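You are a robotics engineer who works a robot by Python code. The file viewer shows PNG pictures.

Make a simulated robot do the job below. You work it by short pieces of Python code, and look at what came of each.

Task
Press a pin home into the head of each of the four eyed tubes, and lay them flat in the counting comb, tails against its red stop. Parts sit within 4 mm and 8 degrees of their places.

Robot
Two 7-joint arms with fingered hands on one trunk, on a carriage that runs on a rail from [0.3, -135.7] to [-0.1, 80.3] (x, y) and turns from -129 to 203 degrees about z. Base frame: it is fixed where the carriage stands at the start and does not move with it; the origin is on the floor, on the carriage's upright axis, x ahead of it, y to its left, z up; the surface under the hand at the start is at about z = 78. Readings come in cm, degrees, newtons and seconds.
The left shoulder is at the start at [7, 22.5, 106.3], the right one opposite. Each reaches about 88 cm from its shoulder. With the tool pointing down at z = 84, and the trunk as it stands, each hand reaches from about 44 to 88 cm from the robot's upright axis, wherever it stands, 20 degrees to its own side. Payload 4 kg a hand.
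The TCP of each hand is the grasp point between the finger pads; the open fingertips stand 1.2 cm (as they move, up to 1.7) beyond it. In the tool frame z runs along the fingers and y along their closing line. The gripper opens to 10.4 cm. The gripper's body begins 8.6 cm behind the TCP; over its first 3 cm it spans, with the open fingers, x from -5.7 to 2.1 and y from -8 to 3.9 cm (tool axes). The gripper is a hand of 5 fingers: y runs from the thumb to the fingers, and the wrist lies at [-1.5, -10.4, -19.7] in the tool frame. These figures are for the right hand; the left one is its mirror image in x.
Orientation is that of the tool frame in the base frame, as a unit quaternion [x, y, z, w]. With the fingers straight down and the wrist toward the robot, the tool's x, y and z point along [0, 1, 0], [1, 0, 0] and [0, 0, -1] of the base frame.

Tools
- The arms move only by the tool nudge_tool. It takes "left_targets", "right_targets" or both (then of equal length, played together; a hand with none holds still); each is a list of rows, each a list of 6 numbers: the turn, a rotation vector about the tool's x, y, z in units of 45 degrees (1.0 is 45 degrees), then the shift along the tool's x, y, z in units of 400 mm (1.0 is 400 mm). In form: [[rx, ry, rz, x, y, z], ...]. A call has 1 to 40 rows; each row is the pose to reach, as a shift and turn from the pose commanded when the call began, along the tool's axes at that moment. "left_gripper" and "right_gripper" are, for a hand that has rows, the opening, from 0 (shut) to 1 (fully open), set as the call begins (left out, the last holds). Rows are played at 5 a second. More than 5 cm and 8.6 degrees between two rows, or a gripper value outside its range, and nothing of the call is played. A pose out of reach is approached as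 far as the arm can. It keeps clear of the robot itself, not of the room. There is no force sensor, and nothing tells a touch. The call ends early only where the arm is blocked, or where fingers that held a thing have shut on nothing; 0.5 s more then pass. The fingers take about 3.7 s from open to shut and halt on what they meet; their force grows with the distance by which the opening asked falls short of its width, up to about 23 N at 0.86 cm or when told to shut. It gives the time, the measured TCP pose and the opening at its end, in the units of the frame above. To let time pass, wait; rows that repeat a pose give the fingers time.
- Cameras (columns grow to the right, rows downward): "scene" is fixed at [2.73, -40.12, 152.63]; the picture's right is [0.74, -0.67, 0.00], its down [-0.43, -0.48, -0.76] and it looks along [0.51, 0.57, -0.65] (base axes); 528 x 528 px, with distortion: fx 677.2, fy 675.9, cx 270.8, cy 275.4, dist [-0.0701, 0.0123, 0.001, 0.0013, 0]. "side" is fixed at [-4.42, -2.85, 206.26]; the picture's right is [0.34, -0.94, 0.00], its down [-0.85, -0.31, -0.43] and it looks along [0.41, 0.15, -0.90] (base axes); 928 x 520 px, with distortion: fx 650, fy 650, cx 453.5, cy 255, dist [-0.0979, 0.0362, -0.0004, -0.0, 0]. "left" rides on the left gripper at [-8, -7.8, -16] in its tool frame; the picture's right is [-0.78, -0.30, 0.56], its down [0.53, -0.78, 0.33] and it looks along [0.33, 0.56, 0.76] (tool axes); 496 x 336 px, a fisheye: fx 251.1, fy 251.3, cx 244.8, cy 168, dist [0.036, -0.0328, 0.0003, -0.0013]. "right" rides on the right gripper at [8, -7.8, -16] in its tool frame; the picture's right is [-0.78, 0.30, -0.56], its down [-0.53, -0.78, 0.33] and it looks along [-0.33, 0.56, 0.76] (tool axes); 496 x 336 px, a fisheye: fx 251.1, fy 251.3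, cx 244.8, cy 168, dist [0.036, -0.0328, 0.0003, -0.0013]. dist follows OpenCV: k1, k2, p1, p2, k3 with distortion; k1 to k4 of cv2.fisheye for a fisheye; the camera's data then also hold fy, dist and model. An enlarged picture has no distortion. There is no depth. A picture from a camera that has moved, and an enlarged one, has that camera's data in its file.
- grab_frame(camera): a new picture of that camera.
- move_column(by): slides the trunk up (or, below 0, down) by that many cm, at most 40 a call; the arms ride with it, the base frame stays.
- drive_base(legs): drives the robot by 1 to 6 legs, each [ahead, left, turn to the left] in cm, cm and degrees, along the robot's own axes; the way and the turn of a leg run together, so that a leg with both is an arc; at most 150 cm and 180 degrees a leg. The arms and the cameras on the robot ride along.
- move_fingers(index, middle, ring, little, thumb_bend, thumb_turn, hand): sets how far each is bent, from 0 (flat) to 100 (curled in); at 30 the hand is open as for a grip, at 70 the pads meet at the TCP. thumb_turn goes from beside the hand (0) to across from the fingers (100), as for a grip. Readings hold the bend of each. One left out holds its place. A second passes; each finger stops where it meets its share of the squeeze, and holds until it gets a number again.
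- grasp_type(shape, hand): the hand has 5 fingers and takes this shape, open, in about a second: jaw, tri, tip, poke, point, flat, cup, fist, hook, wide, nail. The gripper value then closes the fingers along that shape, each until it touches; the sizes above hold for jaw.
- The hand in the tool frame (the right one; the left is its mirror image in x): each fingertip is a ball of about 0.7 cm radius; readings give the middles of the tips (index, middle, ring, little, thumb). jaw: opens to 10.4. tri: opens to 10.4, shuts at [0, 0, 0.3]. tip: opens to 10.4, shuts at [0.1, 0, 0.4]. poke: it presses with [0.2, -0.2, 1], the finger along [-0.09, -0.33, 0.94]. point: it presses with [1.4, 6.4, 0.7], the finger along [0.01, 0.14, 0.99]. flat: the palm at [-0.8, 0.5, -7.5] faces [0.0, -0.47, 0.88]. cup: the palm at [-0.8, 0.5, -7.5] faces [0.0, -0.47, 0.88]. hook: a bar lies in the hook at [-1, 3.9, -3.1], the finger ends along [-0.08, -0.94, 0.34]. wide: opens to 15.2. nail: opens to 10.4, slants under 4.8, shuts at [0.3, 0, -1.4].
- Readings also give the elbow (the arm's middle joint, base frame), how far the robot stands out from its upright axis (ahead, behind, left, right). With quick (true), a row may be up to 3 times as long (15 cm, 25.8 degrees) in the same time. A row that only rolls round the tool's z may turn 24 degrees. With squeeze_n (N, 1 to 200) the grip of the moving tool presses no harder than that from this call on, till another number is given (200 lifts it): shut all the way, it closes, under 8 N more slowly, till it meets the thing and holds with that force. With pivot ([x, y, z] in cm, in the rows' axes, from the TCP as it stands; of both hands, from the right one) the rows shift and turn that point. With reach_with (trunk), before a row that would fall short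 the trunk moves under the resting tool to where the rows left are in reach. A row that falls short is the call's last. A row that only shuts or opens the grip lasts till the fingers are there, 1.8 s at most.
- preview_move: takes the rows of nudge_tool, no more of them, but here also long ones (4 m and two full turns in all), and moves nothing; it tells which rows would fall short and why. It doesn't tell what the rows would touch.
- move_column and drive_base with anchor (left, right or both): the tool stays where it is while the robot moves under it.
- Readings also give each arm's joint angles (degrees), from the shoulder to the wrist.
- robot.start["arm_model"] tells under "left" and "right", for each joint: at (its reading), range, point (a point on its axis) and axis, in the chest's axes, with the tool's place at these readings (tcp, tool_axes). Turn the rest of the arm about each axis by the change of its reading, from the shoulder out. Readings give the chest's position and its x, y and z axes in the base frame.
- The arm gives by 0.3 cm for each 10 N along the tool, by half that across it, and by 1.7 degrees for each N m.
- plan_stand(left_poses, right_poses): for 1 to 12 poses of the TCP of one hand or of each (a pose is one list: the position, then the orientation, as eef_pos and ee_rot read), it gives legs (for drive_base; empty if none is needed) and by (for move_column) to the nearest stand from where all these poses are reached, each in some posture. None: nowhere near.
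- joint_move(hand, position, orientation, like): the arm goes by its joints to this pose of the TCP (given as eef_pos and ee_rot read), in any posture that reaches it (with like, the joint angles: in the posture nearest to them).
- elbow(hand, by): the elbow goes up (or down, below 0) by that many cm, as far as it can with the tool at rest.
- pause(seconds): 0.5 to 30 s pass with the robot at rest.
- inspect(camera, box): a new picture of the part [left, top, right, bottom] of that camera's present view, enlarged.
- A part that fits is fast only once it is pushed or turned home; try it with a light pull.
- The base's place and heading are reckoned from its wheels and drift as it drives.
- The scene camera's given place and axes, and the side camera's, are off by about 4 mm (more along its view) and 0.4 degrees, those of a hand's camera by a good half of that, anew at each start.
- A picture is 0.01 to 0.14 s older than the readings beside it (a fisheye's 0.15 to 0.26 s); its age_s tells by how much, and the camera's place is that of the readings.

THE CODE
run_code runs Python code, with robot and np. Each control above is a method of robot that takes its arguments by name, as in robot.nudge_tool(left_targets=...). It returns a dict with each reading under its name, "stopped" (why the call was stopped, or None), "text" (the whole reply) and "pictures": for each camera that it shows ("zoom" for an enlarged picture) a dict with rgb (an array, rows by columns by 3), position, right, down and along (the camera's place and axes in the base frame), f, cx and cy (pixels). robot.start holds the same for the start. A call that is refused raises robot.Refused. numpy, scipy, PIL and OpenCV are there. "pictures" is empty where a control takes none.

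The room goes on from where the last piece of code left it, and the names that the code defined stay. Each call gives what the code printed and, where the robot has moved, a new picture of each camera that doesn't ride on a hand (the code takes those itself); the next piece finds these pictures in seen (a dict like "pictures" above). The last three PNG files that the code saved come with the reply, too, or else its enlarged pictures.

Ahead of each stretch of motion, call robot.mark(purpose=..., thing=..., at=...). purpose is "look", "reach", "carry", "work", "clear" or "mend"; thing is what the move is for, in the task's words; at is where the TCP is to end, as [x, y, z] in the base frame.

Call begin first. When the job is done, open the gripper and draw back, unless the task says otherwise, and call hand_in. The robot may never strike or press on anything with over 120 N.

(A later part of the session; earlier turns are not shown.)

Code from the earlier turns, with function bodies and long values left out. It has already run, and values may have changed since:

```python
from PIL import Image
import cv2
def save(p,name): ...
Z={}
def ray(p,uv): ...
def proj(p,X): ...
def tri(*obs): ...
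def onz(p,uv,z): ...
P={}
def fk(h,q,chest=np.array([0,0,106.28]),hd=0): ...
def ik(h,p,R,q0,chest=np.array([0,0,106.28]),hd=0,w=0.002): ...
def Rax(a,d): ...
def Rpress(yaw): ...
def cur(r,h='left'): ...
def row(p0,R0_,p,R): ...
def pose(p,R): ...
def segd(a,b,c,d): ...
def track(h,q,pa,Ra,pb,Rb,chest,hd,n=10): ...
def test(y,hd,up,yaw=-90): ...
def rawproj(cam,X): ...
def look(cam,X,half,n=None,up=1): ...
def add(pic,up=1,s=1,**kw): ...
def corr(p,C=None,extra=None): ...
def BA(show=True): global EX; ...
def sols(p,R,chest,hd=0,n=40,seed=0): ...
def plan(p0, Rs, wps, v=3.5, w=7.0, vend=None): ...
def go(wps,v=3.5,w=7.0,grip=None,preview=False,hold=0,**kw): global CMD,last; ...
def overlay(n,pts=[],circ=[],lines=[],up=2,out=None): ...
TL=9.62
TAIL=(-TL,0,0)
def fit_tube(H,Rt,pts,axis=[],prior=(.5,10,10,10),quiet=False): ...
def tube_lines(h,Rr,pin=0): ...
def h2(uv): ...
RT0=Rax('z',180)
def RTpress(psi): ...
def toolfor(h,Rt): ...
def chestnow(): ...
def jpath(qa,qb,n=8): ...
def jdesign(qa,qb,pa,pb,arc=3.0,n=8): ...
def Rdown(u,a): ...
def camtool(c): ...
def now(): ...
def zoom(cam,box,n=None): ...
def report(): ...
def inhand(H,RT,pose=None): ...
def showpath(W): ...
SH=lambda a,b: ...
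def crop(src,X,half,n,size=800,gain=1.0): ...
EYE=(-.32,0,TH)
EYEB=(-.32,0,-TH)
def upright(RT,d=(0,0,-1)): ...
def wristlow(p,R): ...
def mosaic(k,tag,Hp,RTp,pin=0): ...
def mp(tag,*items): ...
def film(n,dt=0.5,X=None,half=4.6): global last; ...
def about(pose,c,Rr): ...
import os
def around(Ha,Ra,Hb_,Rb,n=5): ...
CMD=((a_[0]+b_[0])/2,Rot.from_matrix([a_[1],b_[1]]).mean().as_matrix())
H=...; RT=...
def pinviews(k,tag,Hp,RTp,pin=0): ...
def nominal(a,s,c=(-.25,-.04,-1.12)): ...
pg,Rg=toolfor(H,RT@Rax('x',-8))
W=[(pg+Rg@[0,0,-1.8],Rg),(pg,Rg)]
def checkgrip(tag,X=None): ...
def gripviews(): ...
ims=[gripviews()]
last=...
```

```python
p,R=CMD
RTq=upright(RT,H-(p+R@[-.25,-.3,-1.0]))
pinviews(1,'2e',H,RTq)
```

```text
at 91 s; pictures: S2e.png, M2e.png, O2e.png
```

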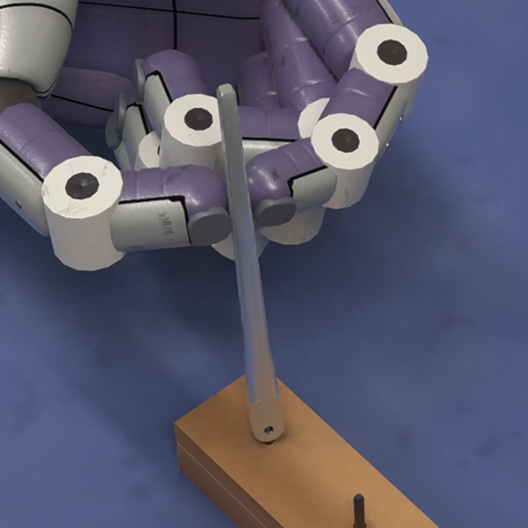

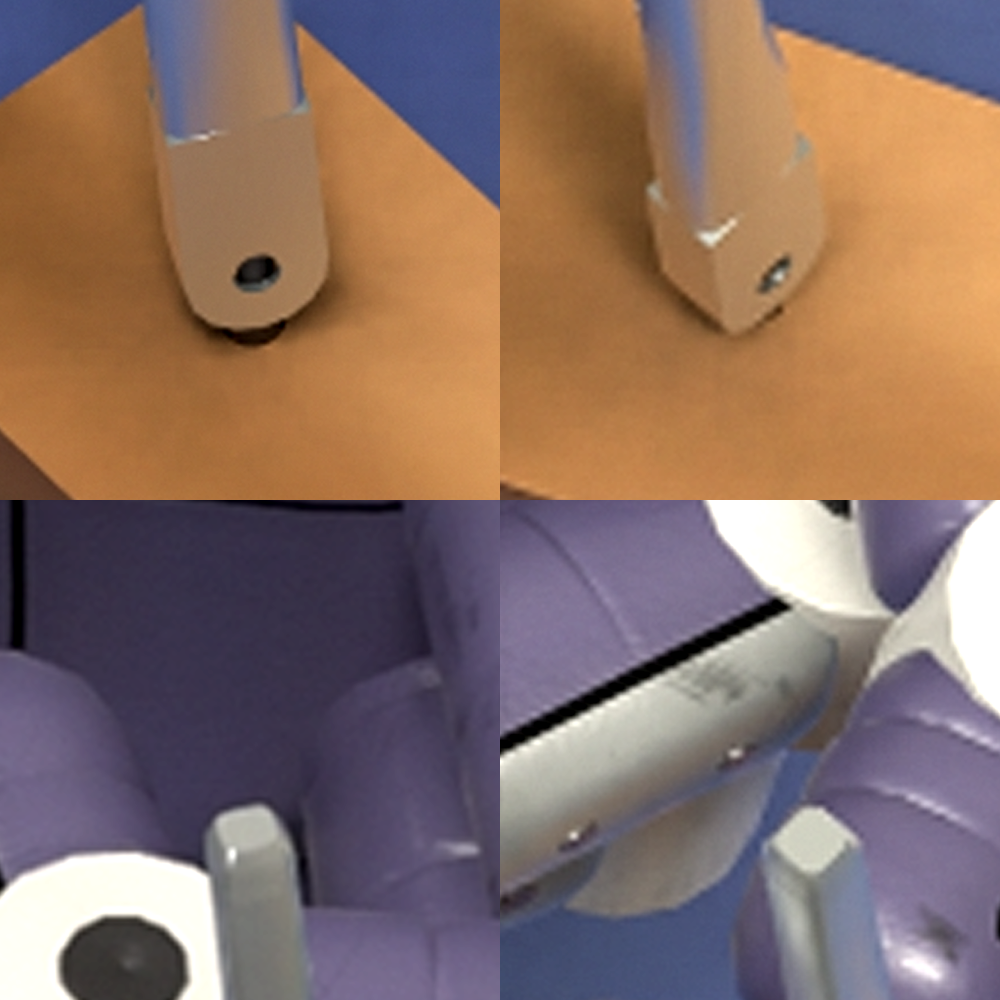

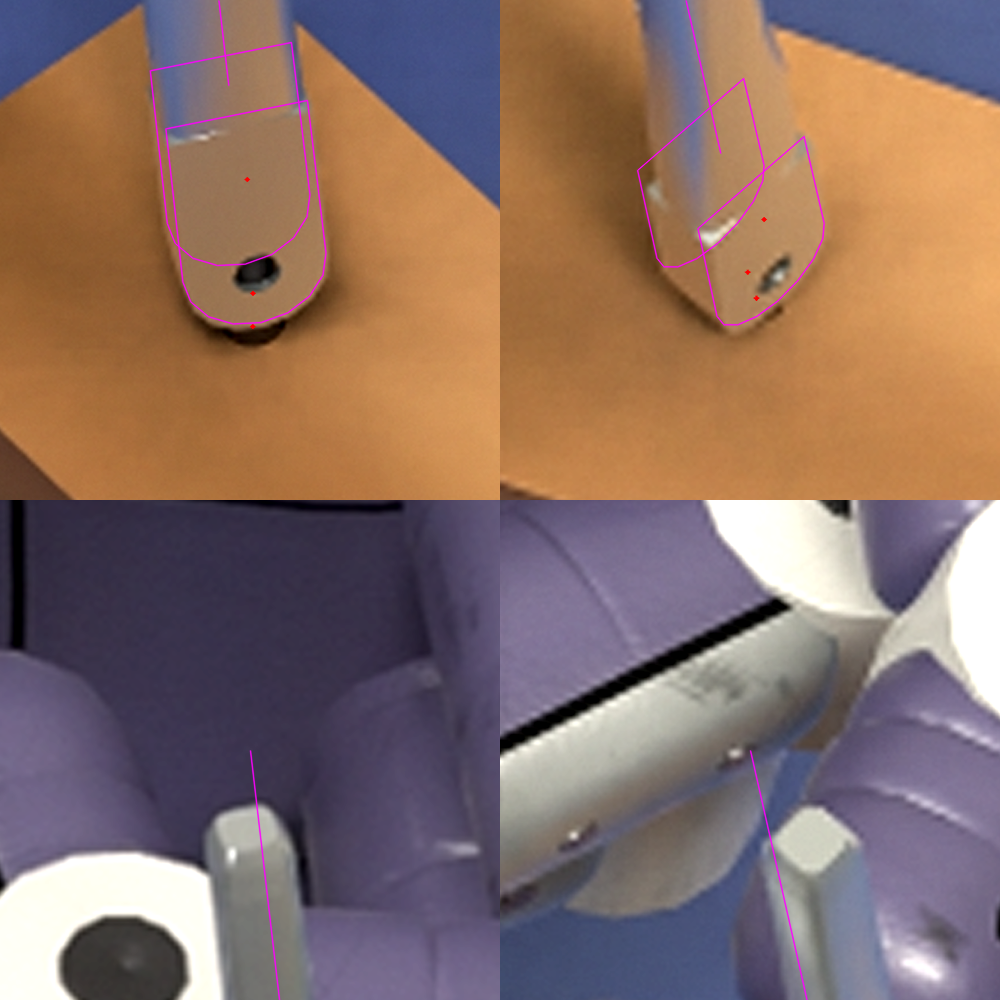

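```python
H,RT=fit_tube(H,RT,mp('2e',(SH(1,1),(148,91)),(SH(1,-1),(166,146)),(SH(-1,-1),(311,112)),(EYEB,(257,273)),(SH(1,1),(645,190)),(SH(1,-1),(709,247)),(SH(-1,-1),(812,149)),(EYEB,(774,274)),(TAIL,(245,826)),(TAIL,(815,840))),prior=(1,40,20,20))
HT,RTT=inhand(H,RT);print(H-P['pin1b'])
RTb=upright(RT);Hb=P['pin1b']+[0,0,.1]
robot.mark(purpose='work',thing='pin in first eyed tube',at=list(toolfor(Hb+[0,0,.65],RTb)[0]))
go([toolfor(Hb,RTb),toolfor(Hb+[0,0,.65],RTb)],v=.25,w=3,hold=1)
pinviews(1,'2f',Hb+[0,0,.65],RTb)
```

```text
res [-0.3 -1.1  0.5  0.3 -0.8  0.  -0.4  0.5  0.4 -0.2  0.5 -0.3 -0.2 -0.4  0.3  0.4  0.7  0.3 -0.7  0.3] sd [0.01 0.01 0.02 1.32 0.12 0.1 ]
mouth [36.968  5.899 79.715] axis [-0.039 -0.129 -0.991] top [ 0.423  0.896 -0.134] tail [37.342  7.144 89.247]
in hand: mouth [ 5.703 -0.05   0.266] axis [0.986 0.059 0.156] top [ 0.151  0.077 -0.985] at x=0 [ 0.    -0.393 -0.637]
[0.047 0.058 0.108]
t 92.9 stopped None pos [36.946  5.166 86.089] err [-0.113  0.051  0.07 ] [ 0.05 -0.08  0.15] w 0.0
  q [60.7, 71.2, -112.5, 103.8, 19.8, 42.6, 116.3] elb [18.01, 42.05, 111.36] chest z 118.2 tips [[-0.37, 0.44, -1.35], [0.78, -0.33, -5.65], [-0.28, -1.05, -1.49]]
at 93 s; pictures: scene, side, S2f.png, M2f.png, O2f.png
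```

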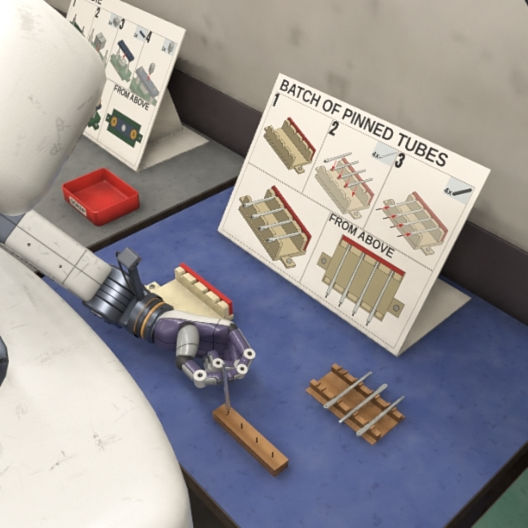

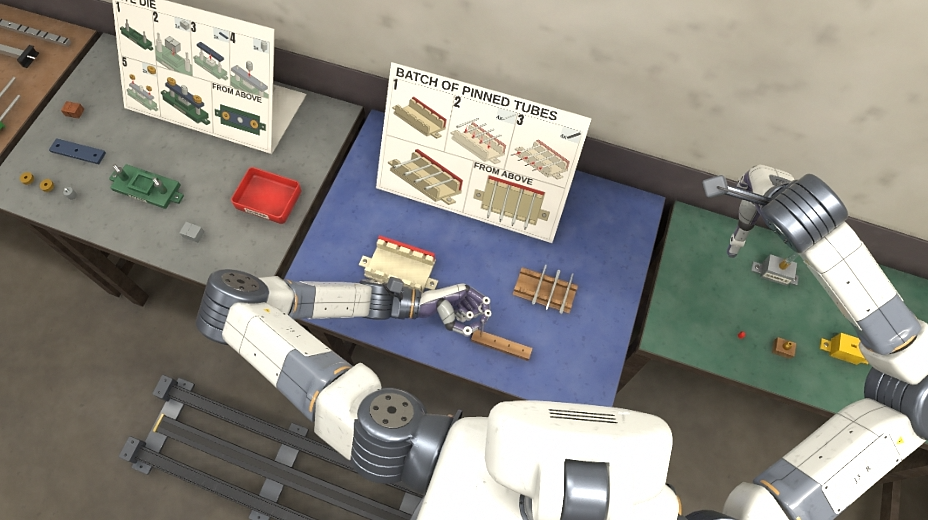

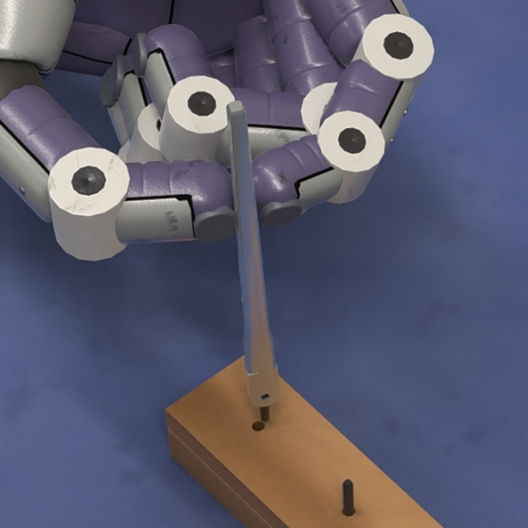

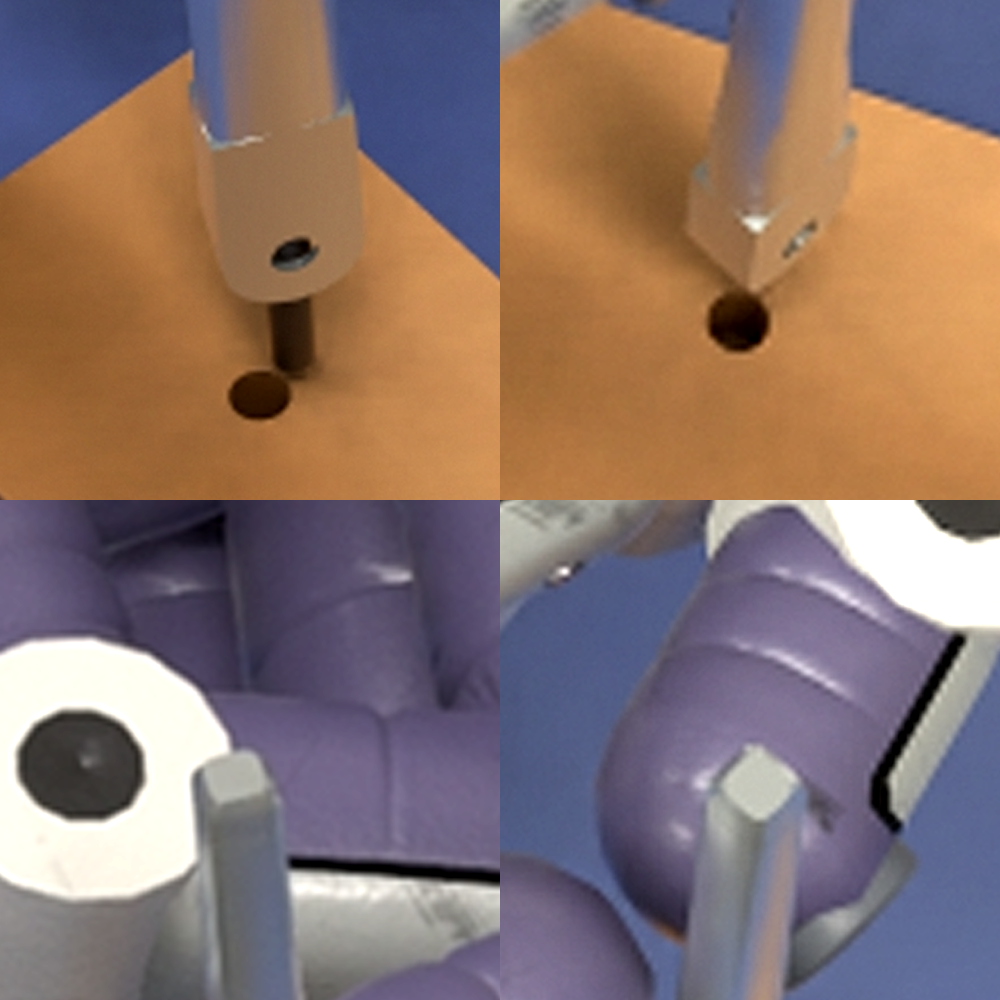

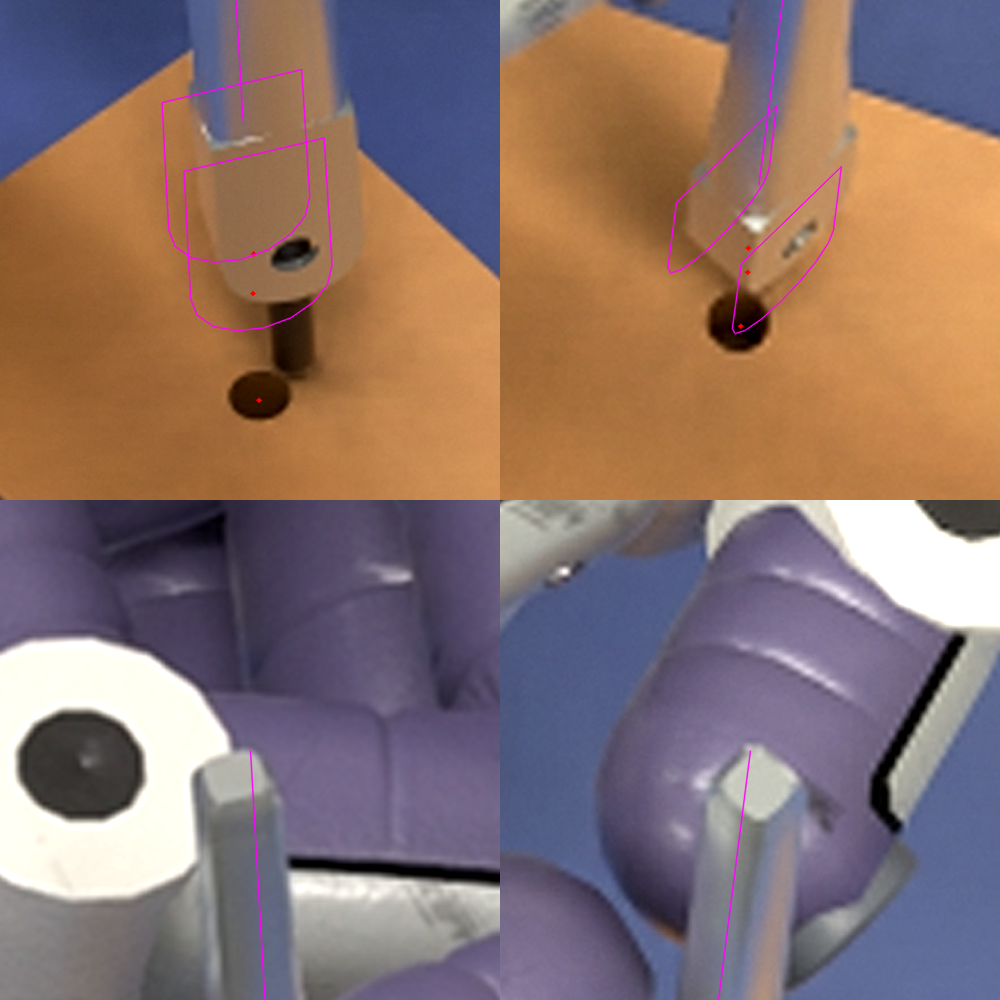

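```python
H,RT=fit_tube(Hb+[0,0,.65],RTb,mp('2f',(SH(1,1),(189,87)),(SH(1,-1),(213,151)),(SH(-1,-1),(354,113)),(EYEB,(294,254)),(SH(1,1),(692,176)),(SH(1,-1),(755,231)),(SH(-1,-1),(858,133)),(EYEB,(801,241)),(TAIL,(237,776)),(TAIL,(757,784))),prior=(1,40,20,20))
HT,RTT=inhand(H,RT);print(H-P['pin1b'])
def stick(pic,uv,H,RT):
    c=corr(Z[pic]);ss=np.linspace(0,1.2,241);d=np.linalg.norm(proj(c,H+ss[:,None]*RT[:,0])-uv,axis=1);return ss[d.argmin()],d.min()
print('stick-out',stick('a2f',(295,367),H,RT))
dz=H[2]-(P['pin1b'][2]+.30)
go([(CMD[0]+[.2,0,0],CMD[1]),(CMD[0]+[.27,0,-dz],CMD[1])],v=.2,hold=1)
pinviews(1,'2g',H+[.2,0,-dz+.1],upright(RT))
```

```text
res [ 0.1 -0.8  0.2  0.6 -0.4  0.3  0.2  0.6 -0.  -0.6  0.8  0.6 -0.6 -0.2 -0.5 -0.2 -0.3 -0.5  0.4  0.2] sd [0.01 0.01 0.02 1.24 0.1  0.09]
mouth [37.11   5.832 80.395] axis [ 0.035  0.008 -0.999] top [0.4   0.916 0.022] tail [36.768  5.751 90.009]
in hand: mouth [5.664 0.128 0.2  ] axis [0.987 0.089 0.136] top [ 0.132  0.048 -0.99 ] at x=0 [ 0.    -0.386 -0.578]
[ 0.189 -0.009  0.788]
stick-out (np.float64(0.74), np.float64(1.1813646621239144))
t 94.4 stopped None pos [37.287  4.882 85.624] err [-0.042 -0.233  0.093] [-0.01  0.02  0.08] w 0.0
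  q [60.2, 70.2, -112.3, 102.6, 20.2, 42.9, 116.0] elb [18.1, 41.66, 110.87] chest z 118.2 tips [[-0.37, 0.44, -1.35], [0.78, -0.33, -5.65], [-0.28, -1.05, -1.49]]
at 95 s; pictures: scene, side, S2g.png, M2g.png, O2g.png
```

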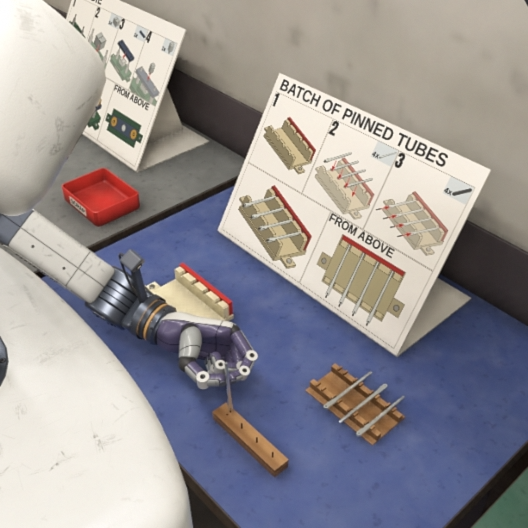

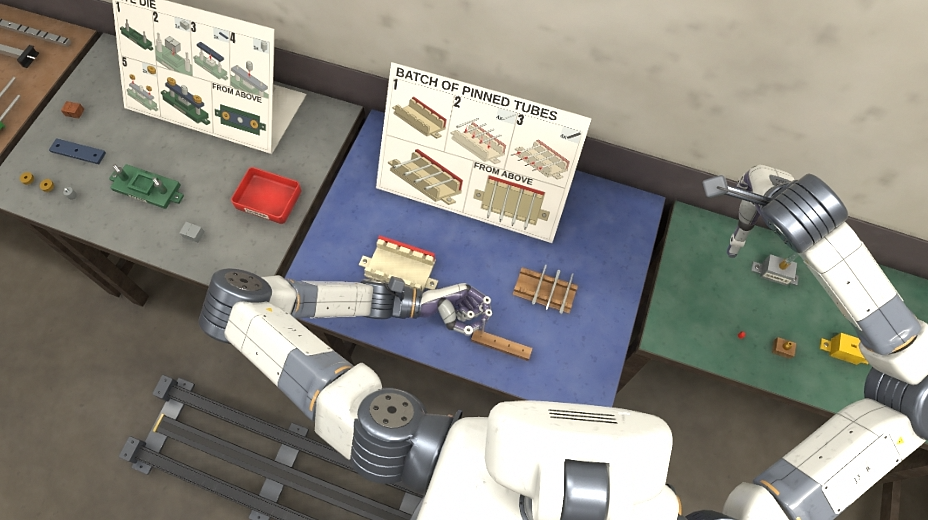

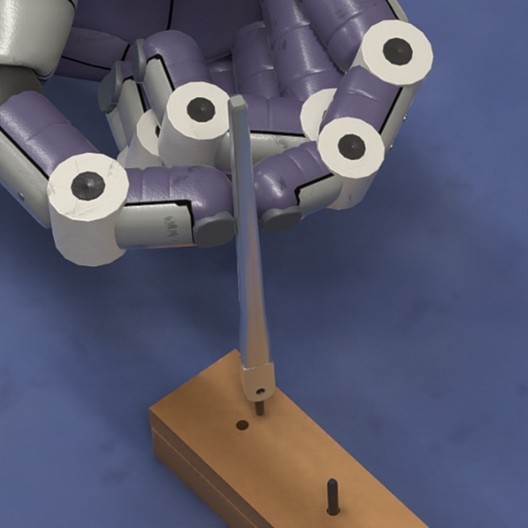

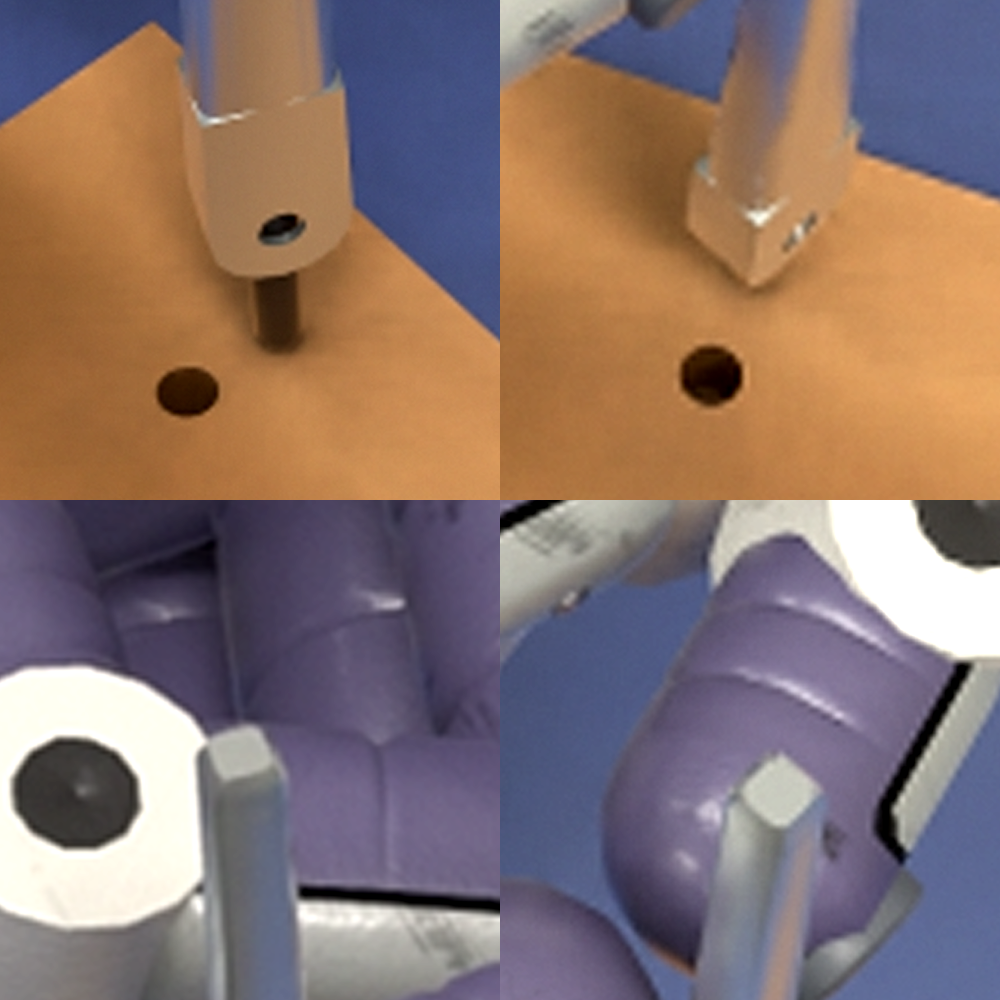

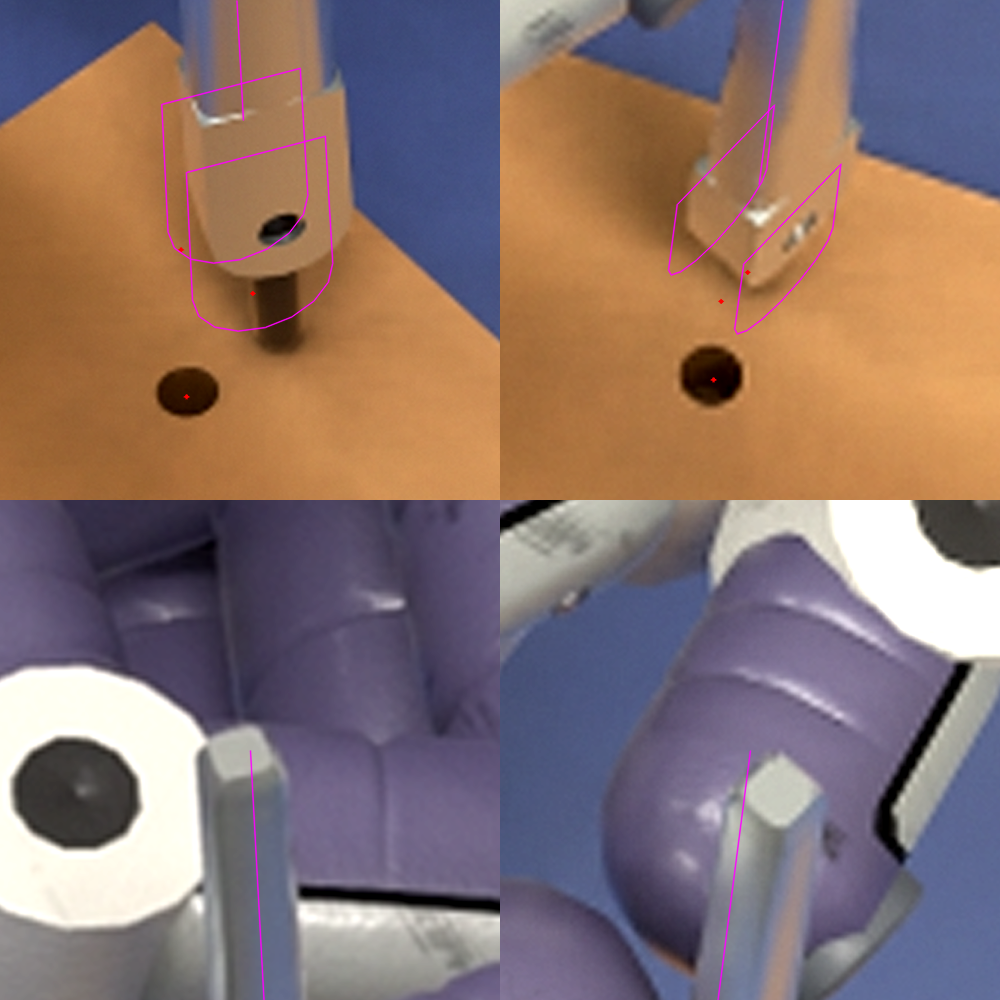

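```python
H,RT=fit_tube(H,RT,mp('2g',(SH(1,1),(178,63)),(SH(1,-1),(202,128)),(SH(-1,-1),(344,88)),(EYEB,(282,229)),(SH(1,1),(694,167)),(SH(1,-1),(758,225)),(SH(-1,-1),(862,129)),(EYEB,(800,232)),(TAIL,(239,752)),(TAIL,(779,792))),prior=(1,40,20,20))
HT,RTT=inhand(H,RT);print(H-P['pin1b'],'stick-out',stick('a2g',(281,341),H,RT))
p,R=CMD;X=p+R@[-.3,-.3,-1]
look('side',X,2,'tmpD');crop('tmpD',X,2,'pinchD',900);look('scene',X,2,'pinchS',2);look('left',X,2.5,'pinchL',2)
```

```text
res [ 0.4 -1.6  0.5 -0.3 -0.2  0.2  0.4  0.1  0.   0.3  0.6  0.9 -0.9 -0.2 -0.1  0.8 -0.6  1.2  0.  -1.1] sd [0.01 0.01 0.02 1.24 0.1  0.09]
mouth [37.438  5.814 80.299] axis [ 0.037  0.019 -0.999] top [0.405 0.914 0.032] tail [37.086  5.634 89.91 ]
in hand: mouth [5.275 0.165 0.135] axis [0.988 0.087 0.126] top [ 0.121  0.053 -0.991] at x=0 [ 0.    -0.299 -0.536]
[ 0.517 -0.027  0.691] stick-out (np.float64(0.755), np.float64(2.5677979232444605))
at 97 s; pictures: pinchD.png, pinchS.png, pinchL.png
```

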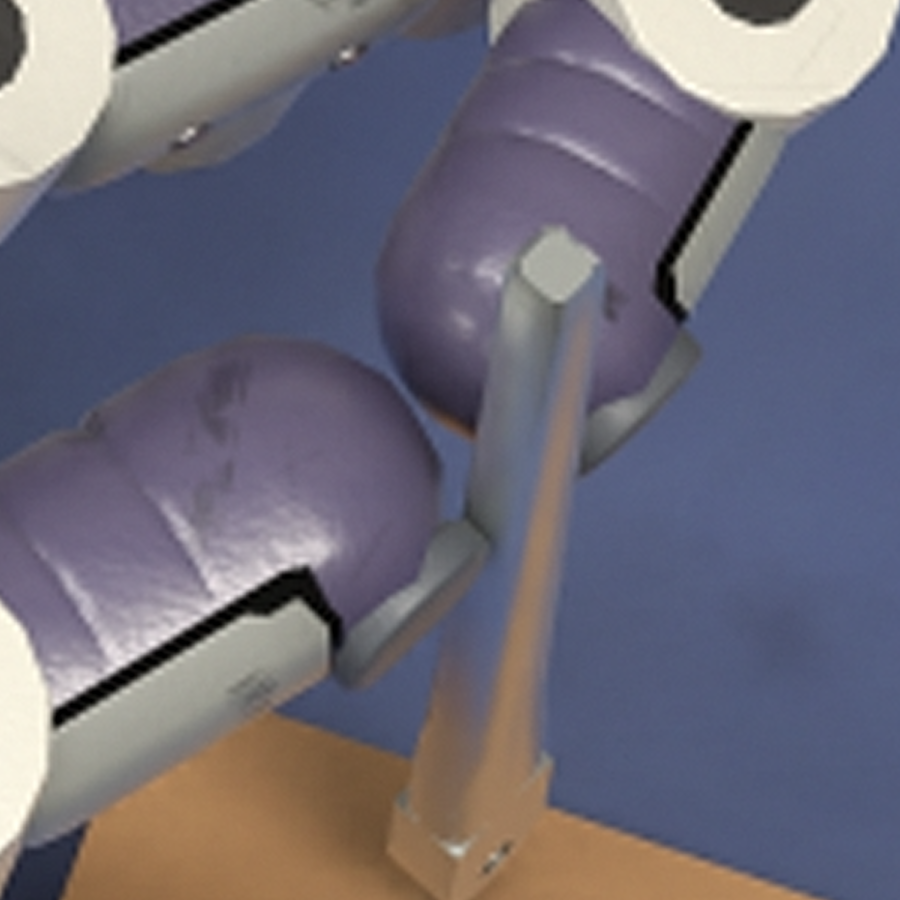

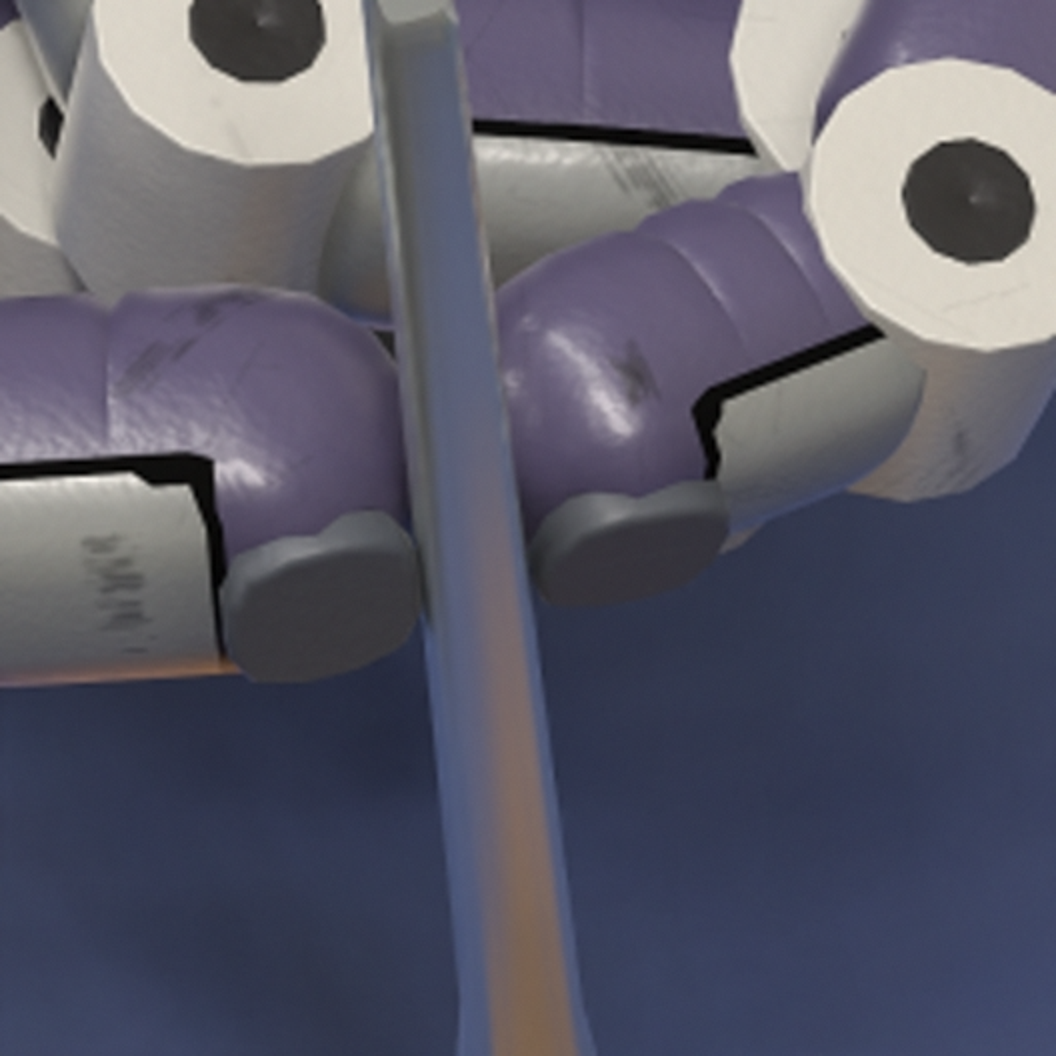

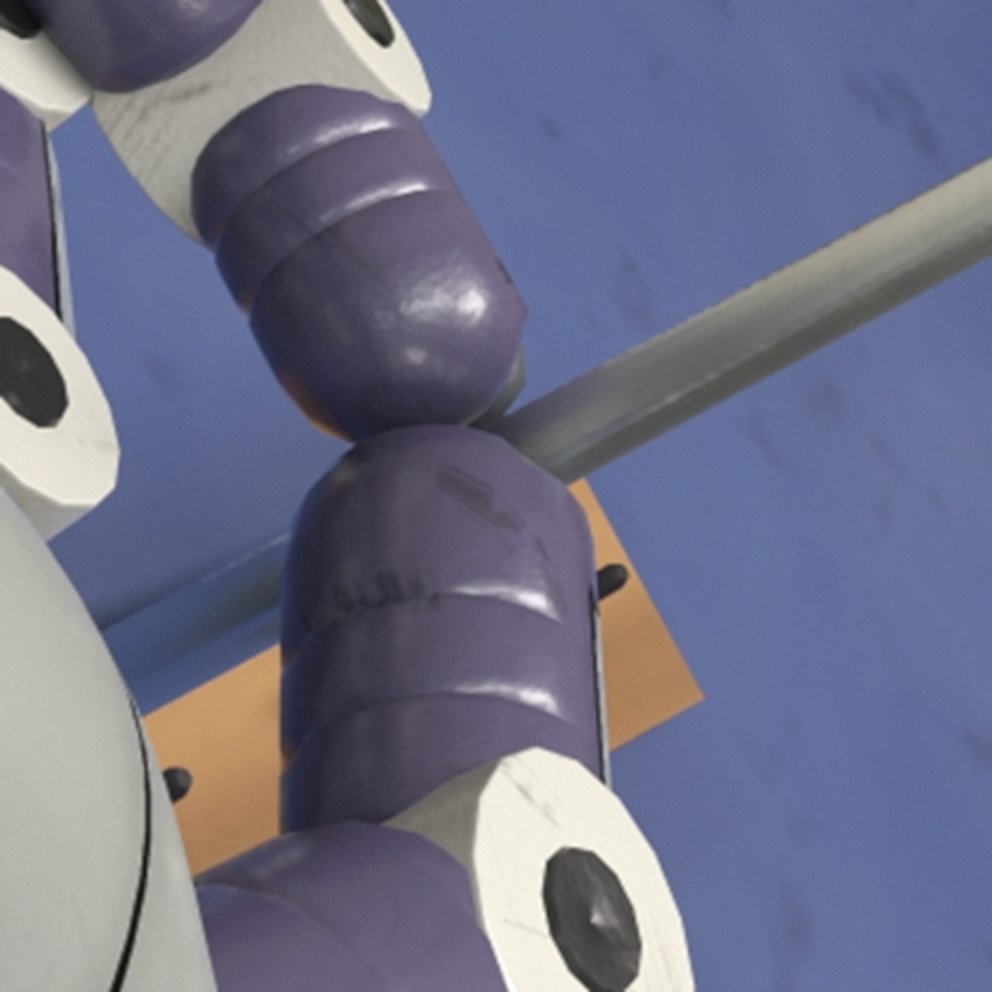

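```python
def onx(p,uv,x):
    o,d=ray(p,uv);return o+d*(x-o[0])/d[0]
crop('comb2',np.array([42.4,24,80.8]),3,'cF',900,1.5);crop('comb2',np.array([49.2,24,80.8]),3,'cR',900,1.5);crop('comb',np.array([45.8,23,80.8]),4.6,'cS',1000,1.5)
```

```text
at 97 s; pictures: cF.png, cR.png, cS.png
```

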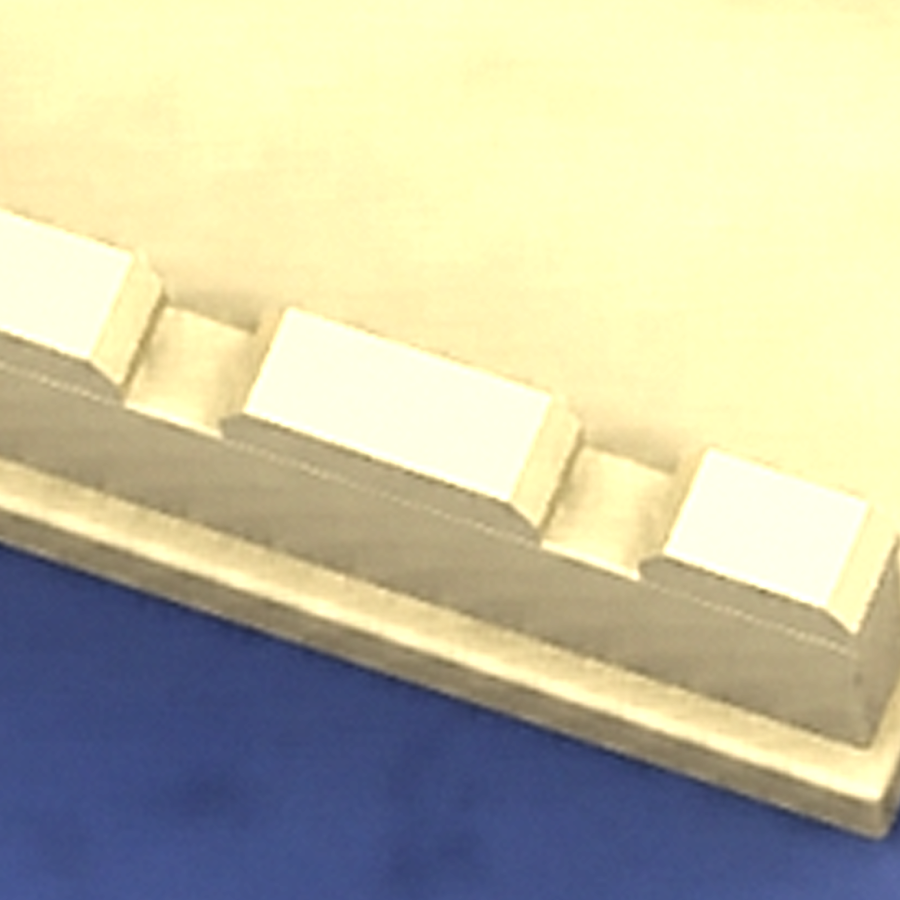

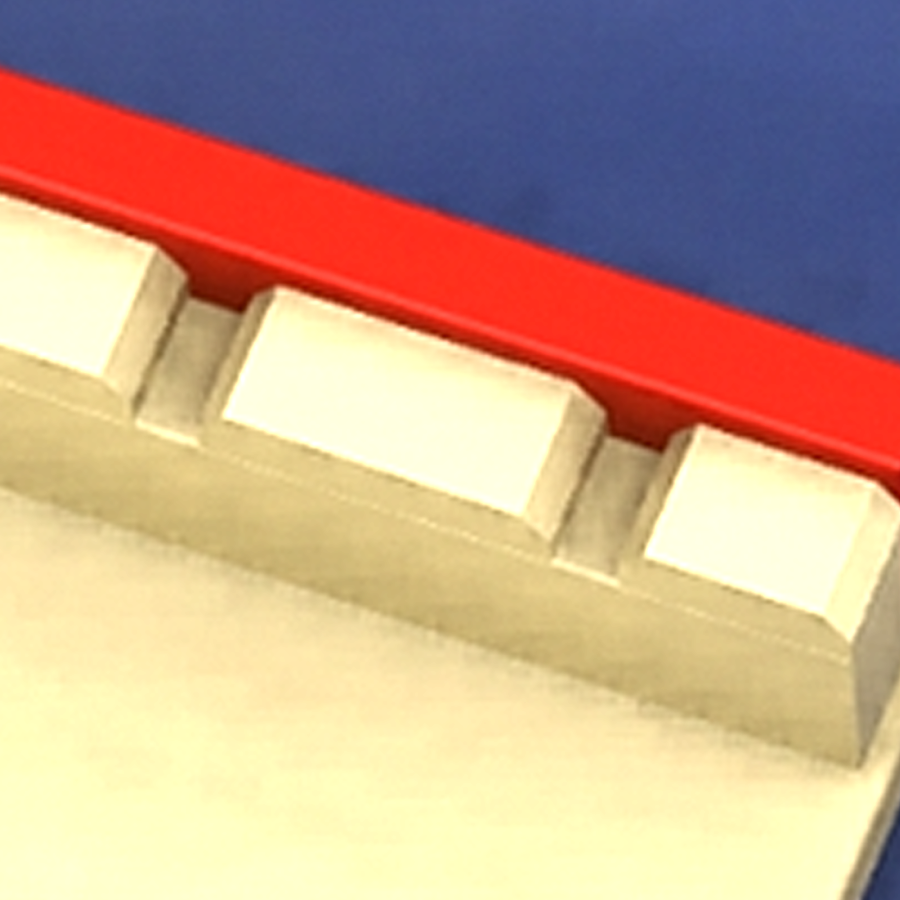

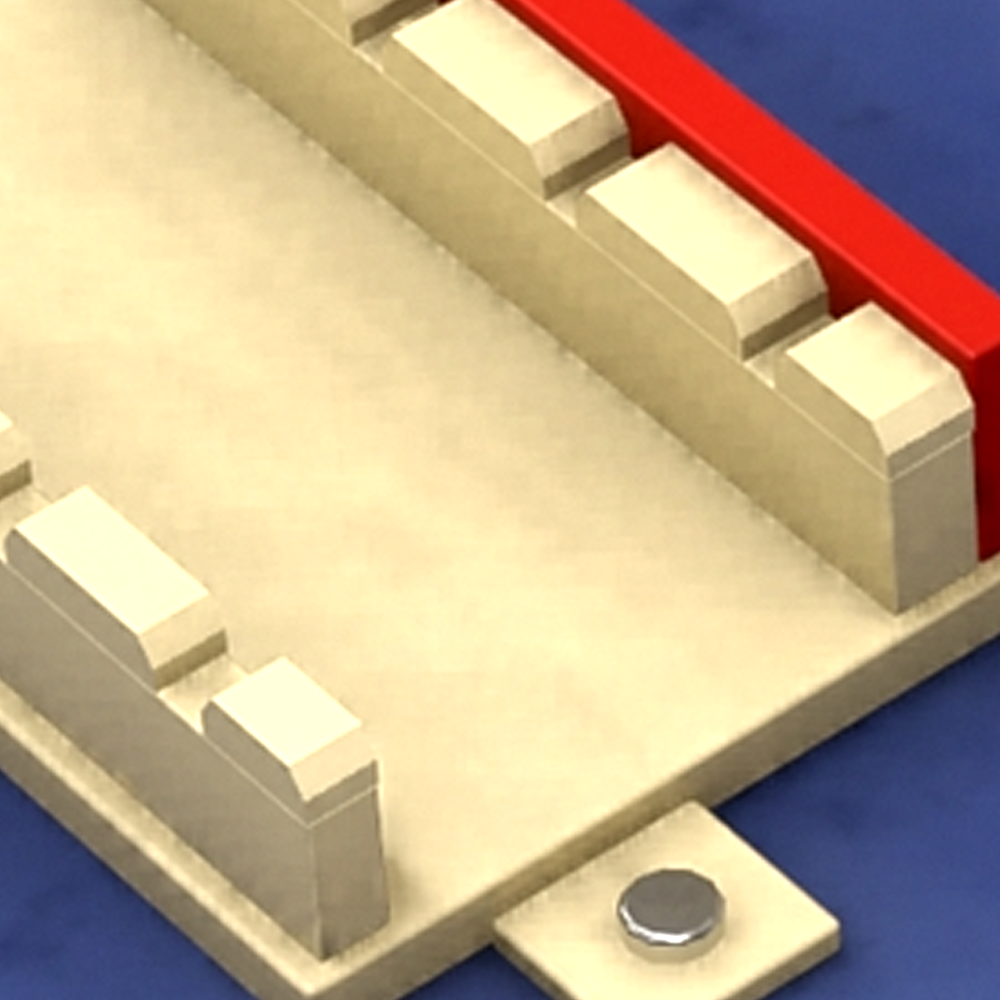

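```python
for nm,a_,u,v in [('F top',"cF",(510,501),(139,634)),('F top2','cF',(663,554),(211,698)),('F top3','cF',(707,450),(284,657)),('F bot','cF',(540,545),(157,692)),('F bot2','cF',(638,581),(203,735)),('F botback','cF',(584,446),(228,652)),
  ('R top','cR',(522,515),(729,307)),('R top2','cR',(643,555),(785,351)),('R top3','cR',(695,423),(870,302)),('R bot','cR',(553,562),(742,362)),('R bot2','cR',(616,584),(775,388)),('R botback','cR',(607,433),(830,314)),('floor','cR',(860,767),(896,613))]:
    print(nm,*tri((corr(Z[a_]),u),(corr(Z['cS']),v)))
```

```text
F top [42.025 23.395 81.256] [0.005, 0.005]
F top2 [42.018 22.303 81.252] [0.004, 0.004]
F top3 [42.826 22.304 81.233] [0.009, 0.009]
F bot [42.029 23.217 80.649] [0.009, 0.009]
F bot2 [42.018 22.513 80.627] [0.01, 0.01]
F botback [42.804 23.201 80.653] [0.019, 0.019]
R top [48.742 23.294 81.208] [0.002, 0.002]
R top2 [48.715 22.423 81.266] [0.001, 0.001]
R top3 [49.754 22.453 81.226] [0.001, 0.001]
R bot [48.708 23.088 80.677] [0.005, 0.005]
R bot2 [48.73  22.643 80.633] [0.006, 0.006]
R botback [49.754 23.098 80.627] [0.008, 0.008]
floor [48.735 20.964 78.929] [0.003, 0.003]
at 97 s; pictures: none, as the robot has not moved
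```

```python
SLOT=[22.86+3*i for i in range(4)];STOP=49.755;ZAX=80.84
QC=np.array([80,50,-108,100,68,-102,140.])
def to_comb(i,hover=1.1):
    pc,Rc=toolfor([STOP-.35-TL,SLOT[i],ZAX+hover],RT0)
    up=(CMD[0]+[0,0,1.6],CMD[1])
    qn=ik('left',*up,np.array(last['left_joint angles']),chestnow())[0]
    qb,e=ik('left',pc+[0,0,2],Rc,QC,chestnow());print(qb,e)
    return [up]+jdesign(qn,qb,up[0],pc+[0,0,2],arc=2.5)+[(pc+[0,0,2],Rc),(pc,Rc)]
W=to_comb(0);showpath(W);go(W,preview=True,v=1.3,w=6.5)
```

```text
[  82.309   51.717 -107.7    106.338   65.389 -107.384  150.877] 0.00018835316836061307
[37.3  5.1 87.1] mouth [37.4  5.8 81.9] palm [40.2 13.4 82.7] cam [35.8 21.3 98. ] wr [34.7 27.2 89.3]
[38.3  7.4 87.8] mouth [37.3  8.5 82.7] palm [38.3 16.5 84. ] cam [ 35.   21.7 100.6] wr [31.  27.8 93.1]
[39.3  9.6 88.1] mouth [37.2 10.9 83.4] palm [36.6 18.8 85.5] cam [ 35.2  21.6 103. ] wr [28.7 27.2 96.9]
[40.2 11.9 88.1] mouth [37.2 13.2 84. ] palm [35.5 20.5 87.2] cam [ 36.5  21.1 104.9] wr [ 28.2  25.9 100.6]
[41.2 14.1 87.8] mouth [37.4 15.4 84.4] palm [35.1 21.9 88.8] cam [ 38.8  20.3 106.1] wr [ 29.3  24.1 103.8]
[42.1 16.4 87.2] mouth [37.7 17.6 84.6] palm [35.4 22.9 90.4] cam [ 42.1  19.3 106.5] wr [ 32.   21.9 106.2]
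[43.1 18.7 86.2] mouth [38.2 19.7 84.7] palm [36.5 23.5 91.8] cam [ 46.3  17.9 105.5] wr [ 36.1  19.1 107.4]
[44.1 20.9 85. ] mouth [38.8 21.6 84.6] palm [38.2 23.3 92.6] cam [ 51.   16.2 102.6] wr [ 41.3  15.4 106.4]
[45.  23.2 83.4] mouth [39.8 22.9 83.9] palm [40.3 22.3 92.1] cam [55.6 15.5 97.9] wr [ 46.9  11.9 102.6]
[45.  23.2 81.4] mouth [39.8 22.9 81.9] palm [40.3 22.3 90.1] cam [55.6 15.5 95.9] wr [ 46.9  11.9 100.6]
27 every row is in reach
left fingertips at the last pose, as now bent (base frame): [[45.5, 23.6, 82.7], [45.0, 22.5, 87.1], [43.4, 22.2, 88.0], [42.4, 21.9, 88.6], [45.6, 22.0, 82.8]]
at 97 s; pictures: scene, side
```

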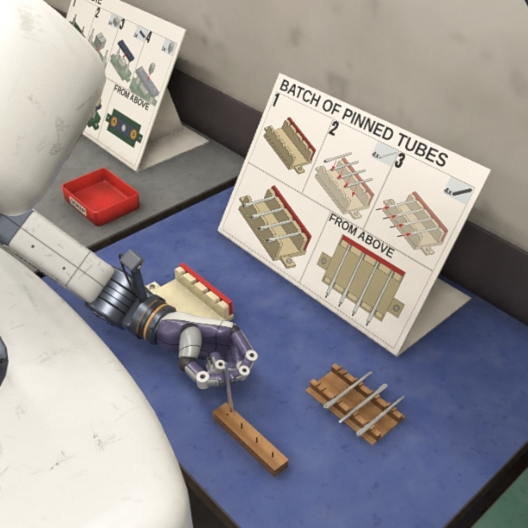

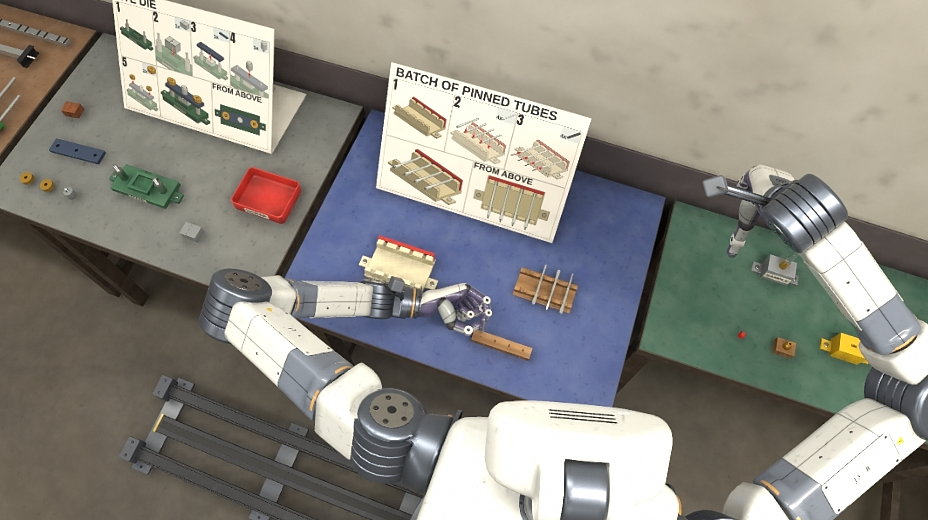

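```python
robot.mark(purpose='carry',thing='first eyed tube',at=list(W[-1][0]-[0,0,1.1]))
go(W,v=1.3,w=6.5,hold=1)
def combviews(tag,pin=.74):
    Hp,RTp=CMD[0]+CMD[1]@HT,CMD[1]@RTT;mid=Hp-4.3*RTp[:,0]
    look('scene',mid,5,'S'+tag);look('side',mid,5.5,'tmpD');crop('tmpD',mid,5.5,'D'+tag,528);look('left',Hp-7.2*RTp[:,0],3.5,'L'+tag)
    for n in 'SDL': overlay(n+tag,pts=[Hp+RTp@EYE,Hp+RTp@TAIL],out=n+tag)
    return Hp,RTp
Hp,RTp=combviews('3a')
```

```text
t 102.4 stopped None pos [45.031 23.02  81.308] err [ 0.001 -0.16  -0.116] [ 0.04 -0.12  0.03] w 0.0
  q [82.2, 50.0, -111.1, 104.4, 65.2, -104.1, 152.2] elb [29.92, 35.13, 114.47] chest z 118.16 tips [[-0.37, 0.44, -1.35], [0.78, -0.33, -5.65], [-0.28, -1.05, -1.49]]
at 102 s; pictures: scene, side, S3a.png, D3a.png, L3a.png
```

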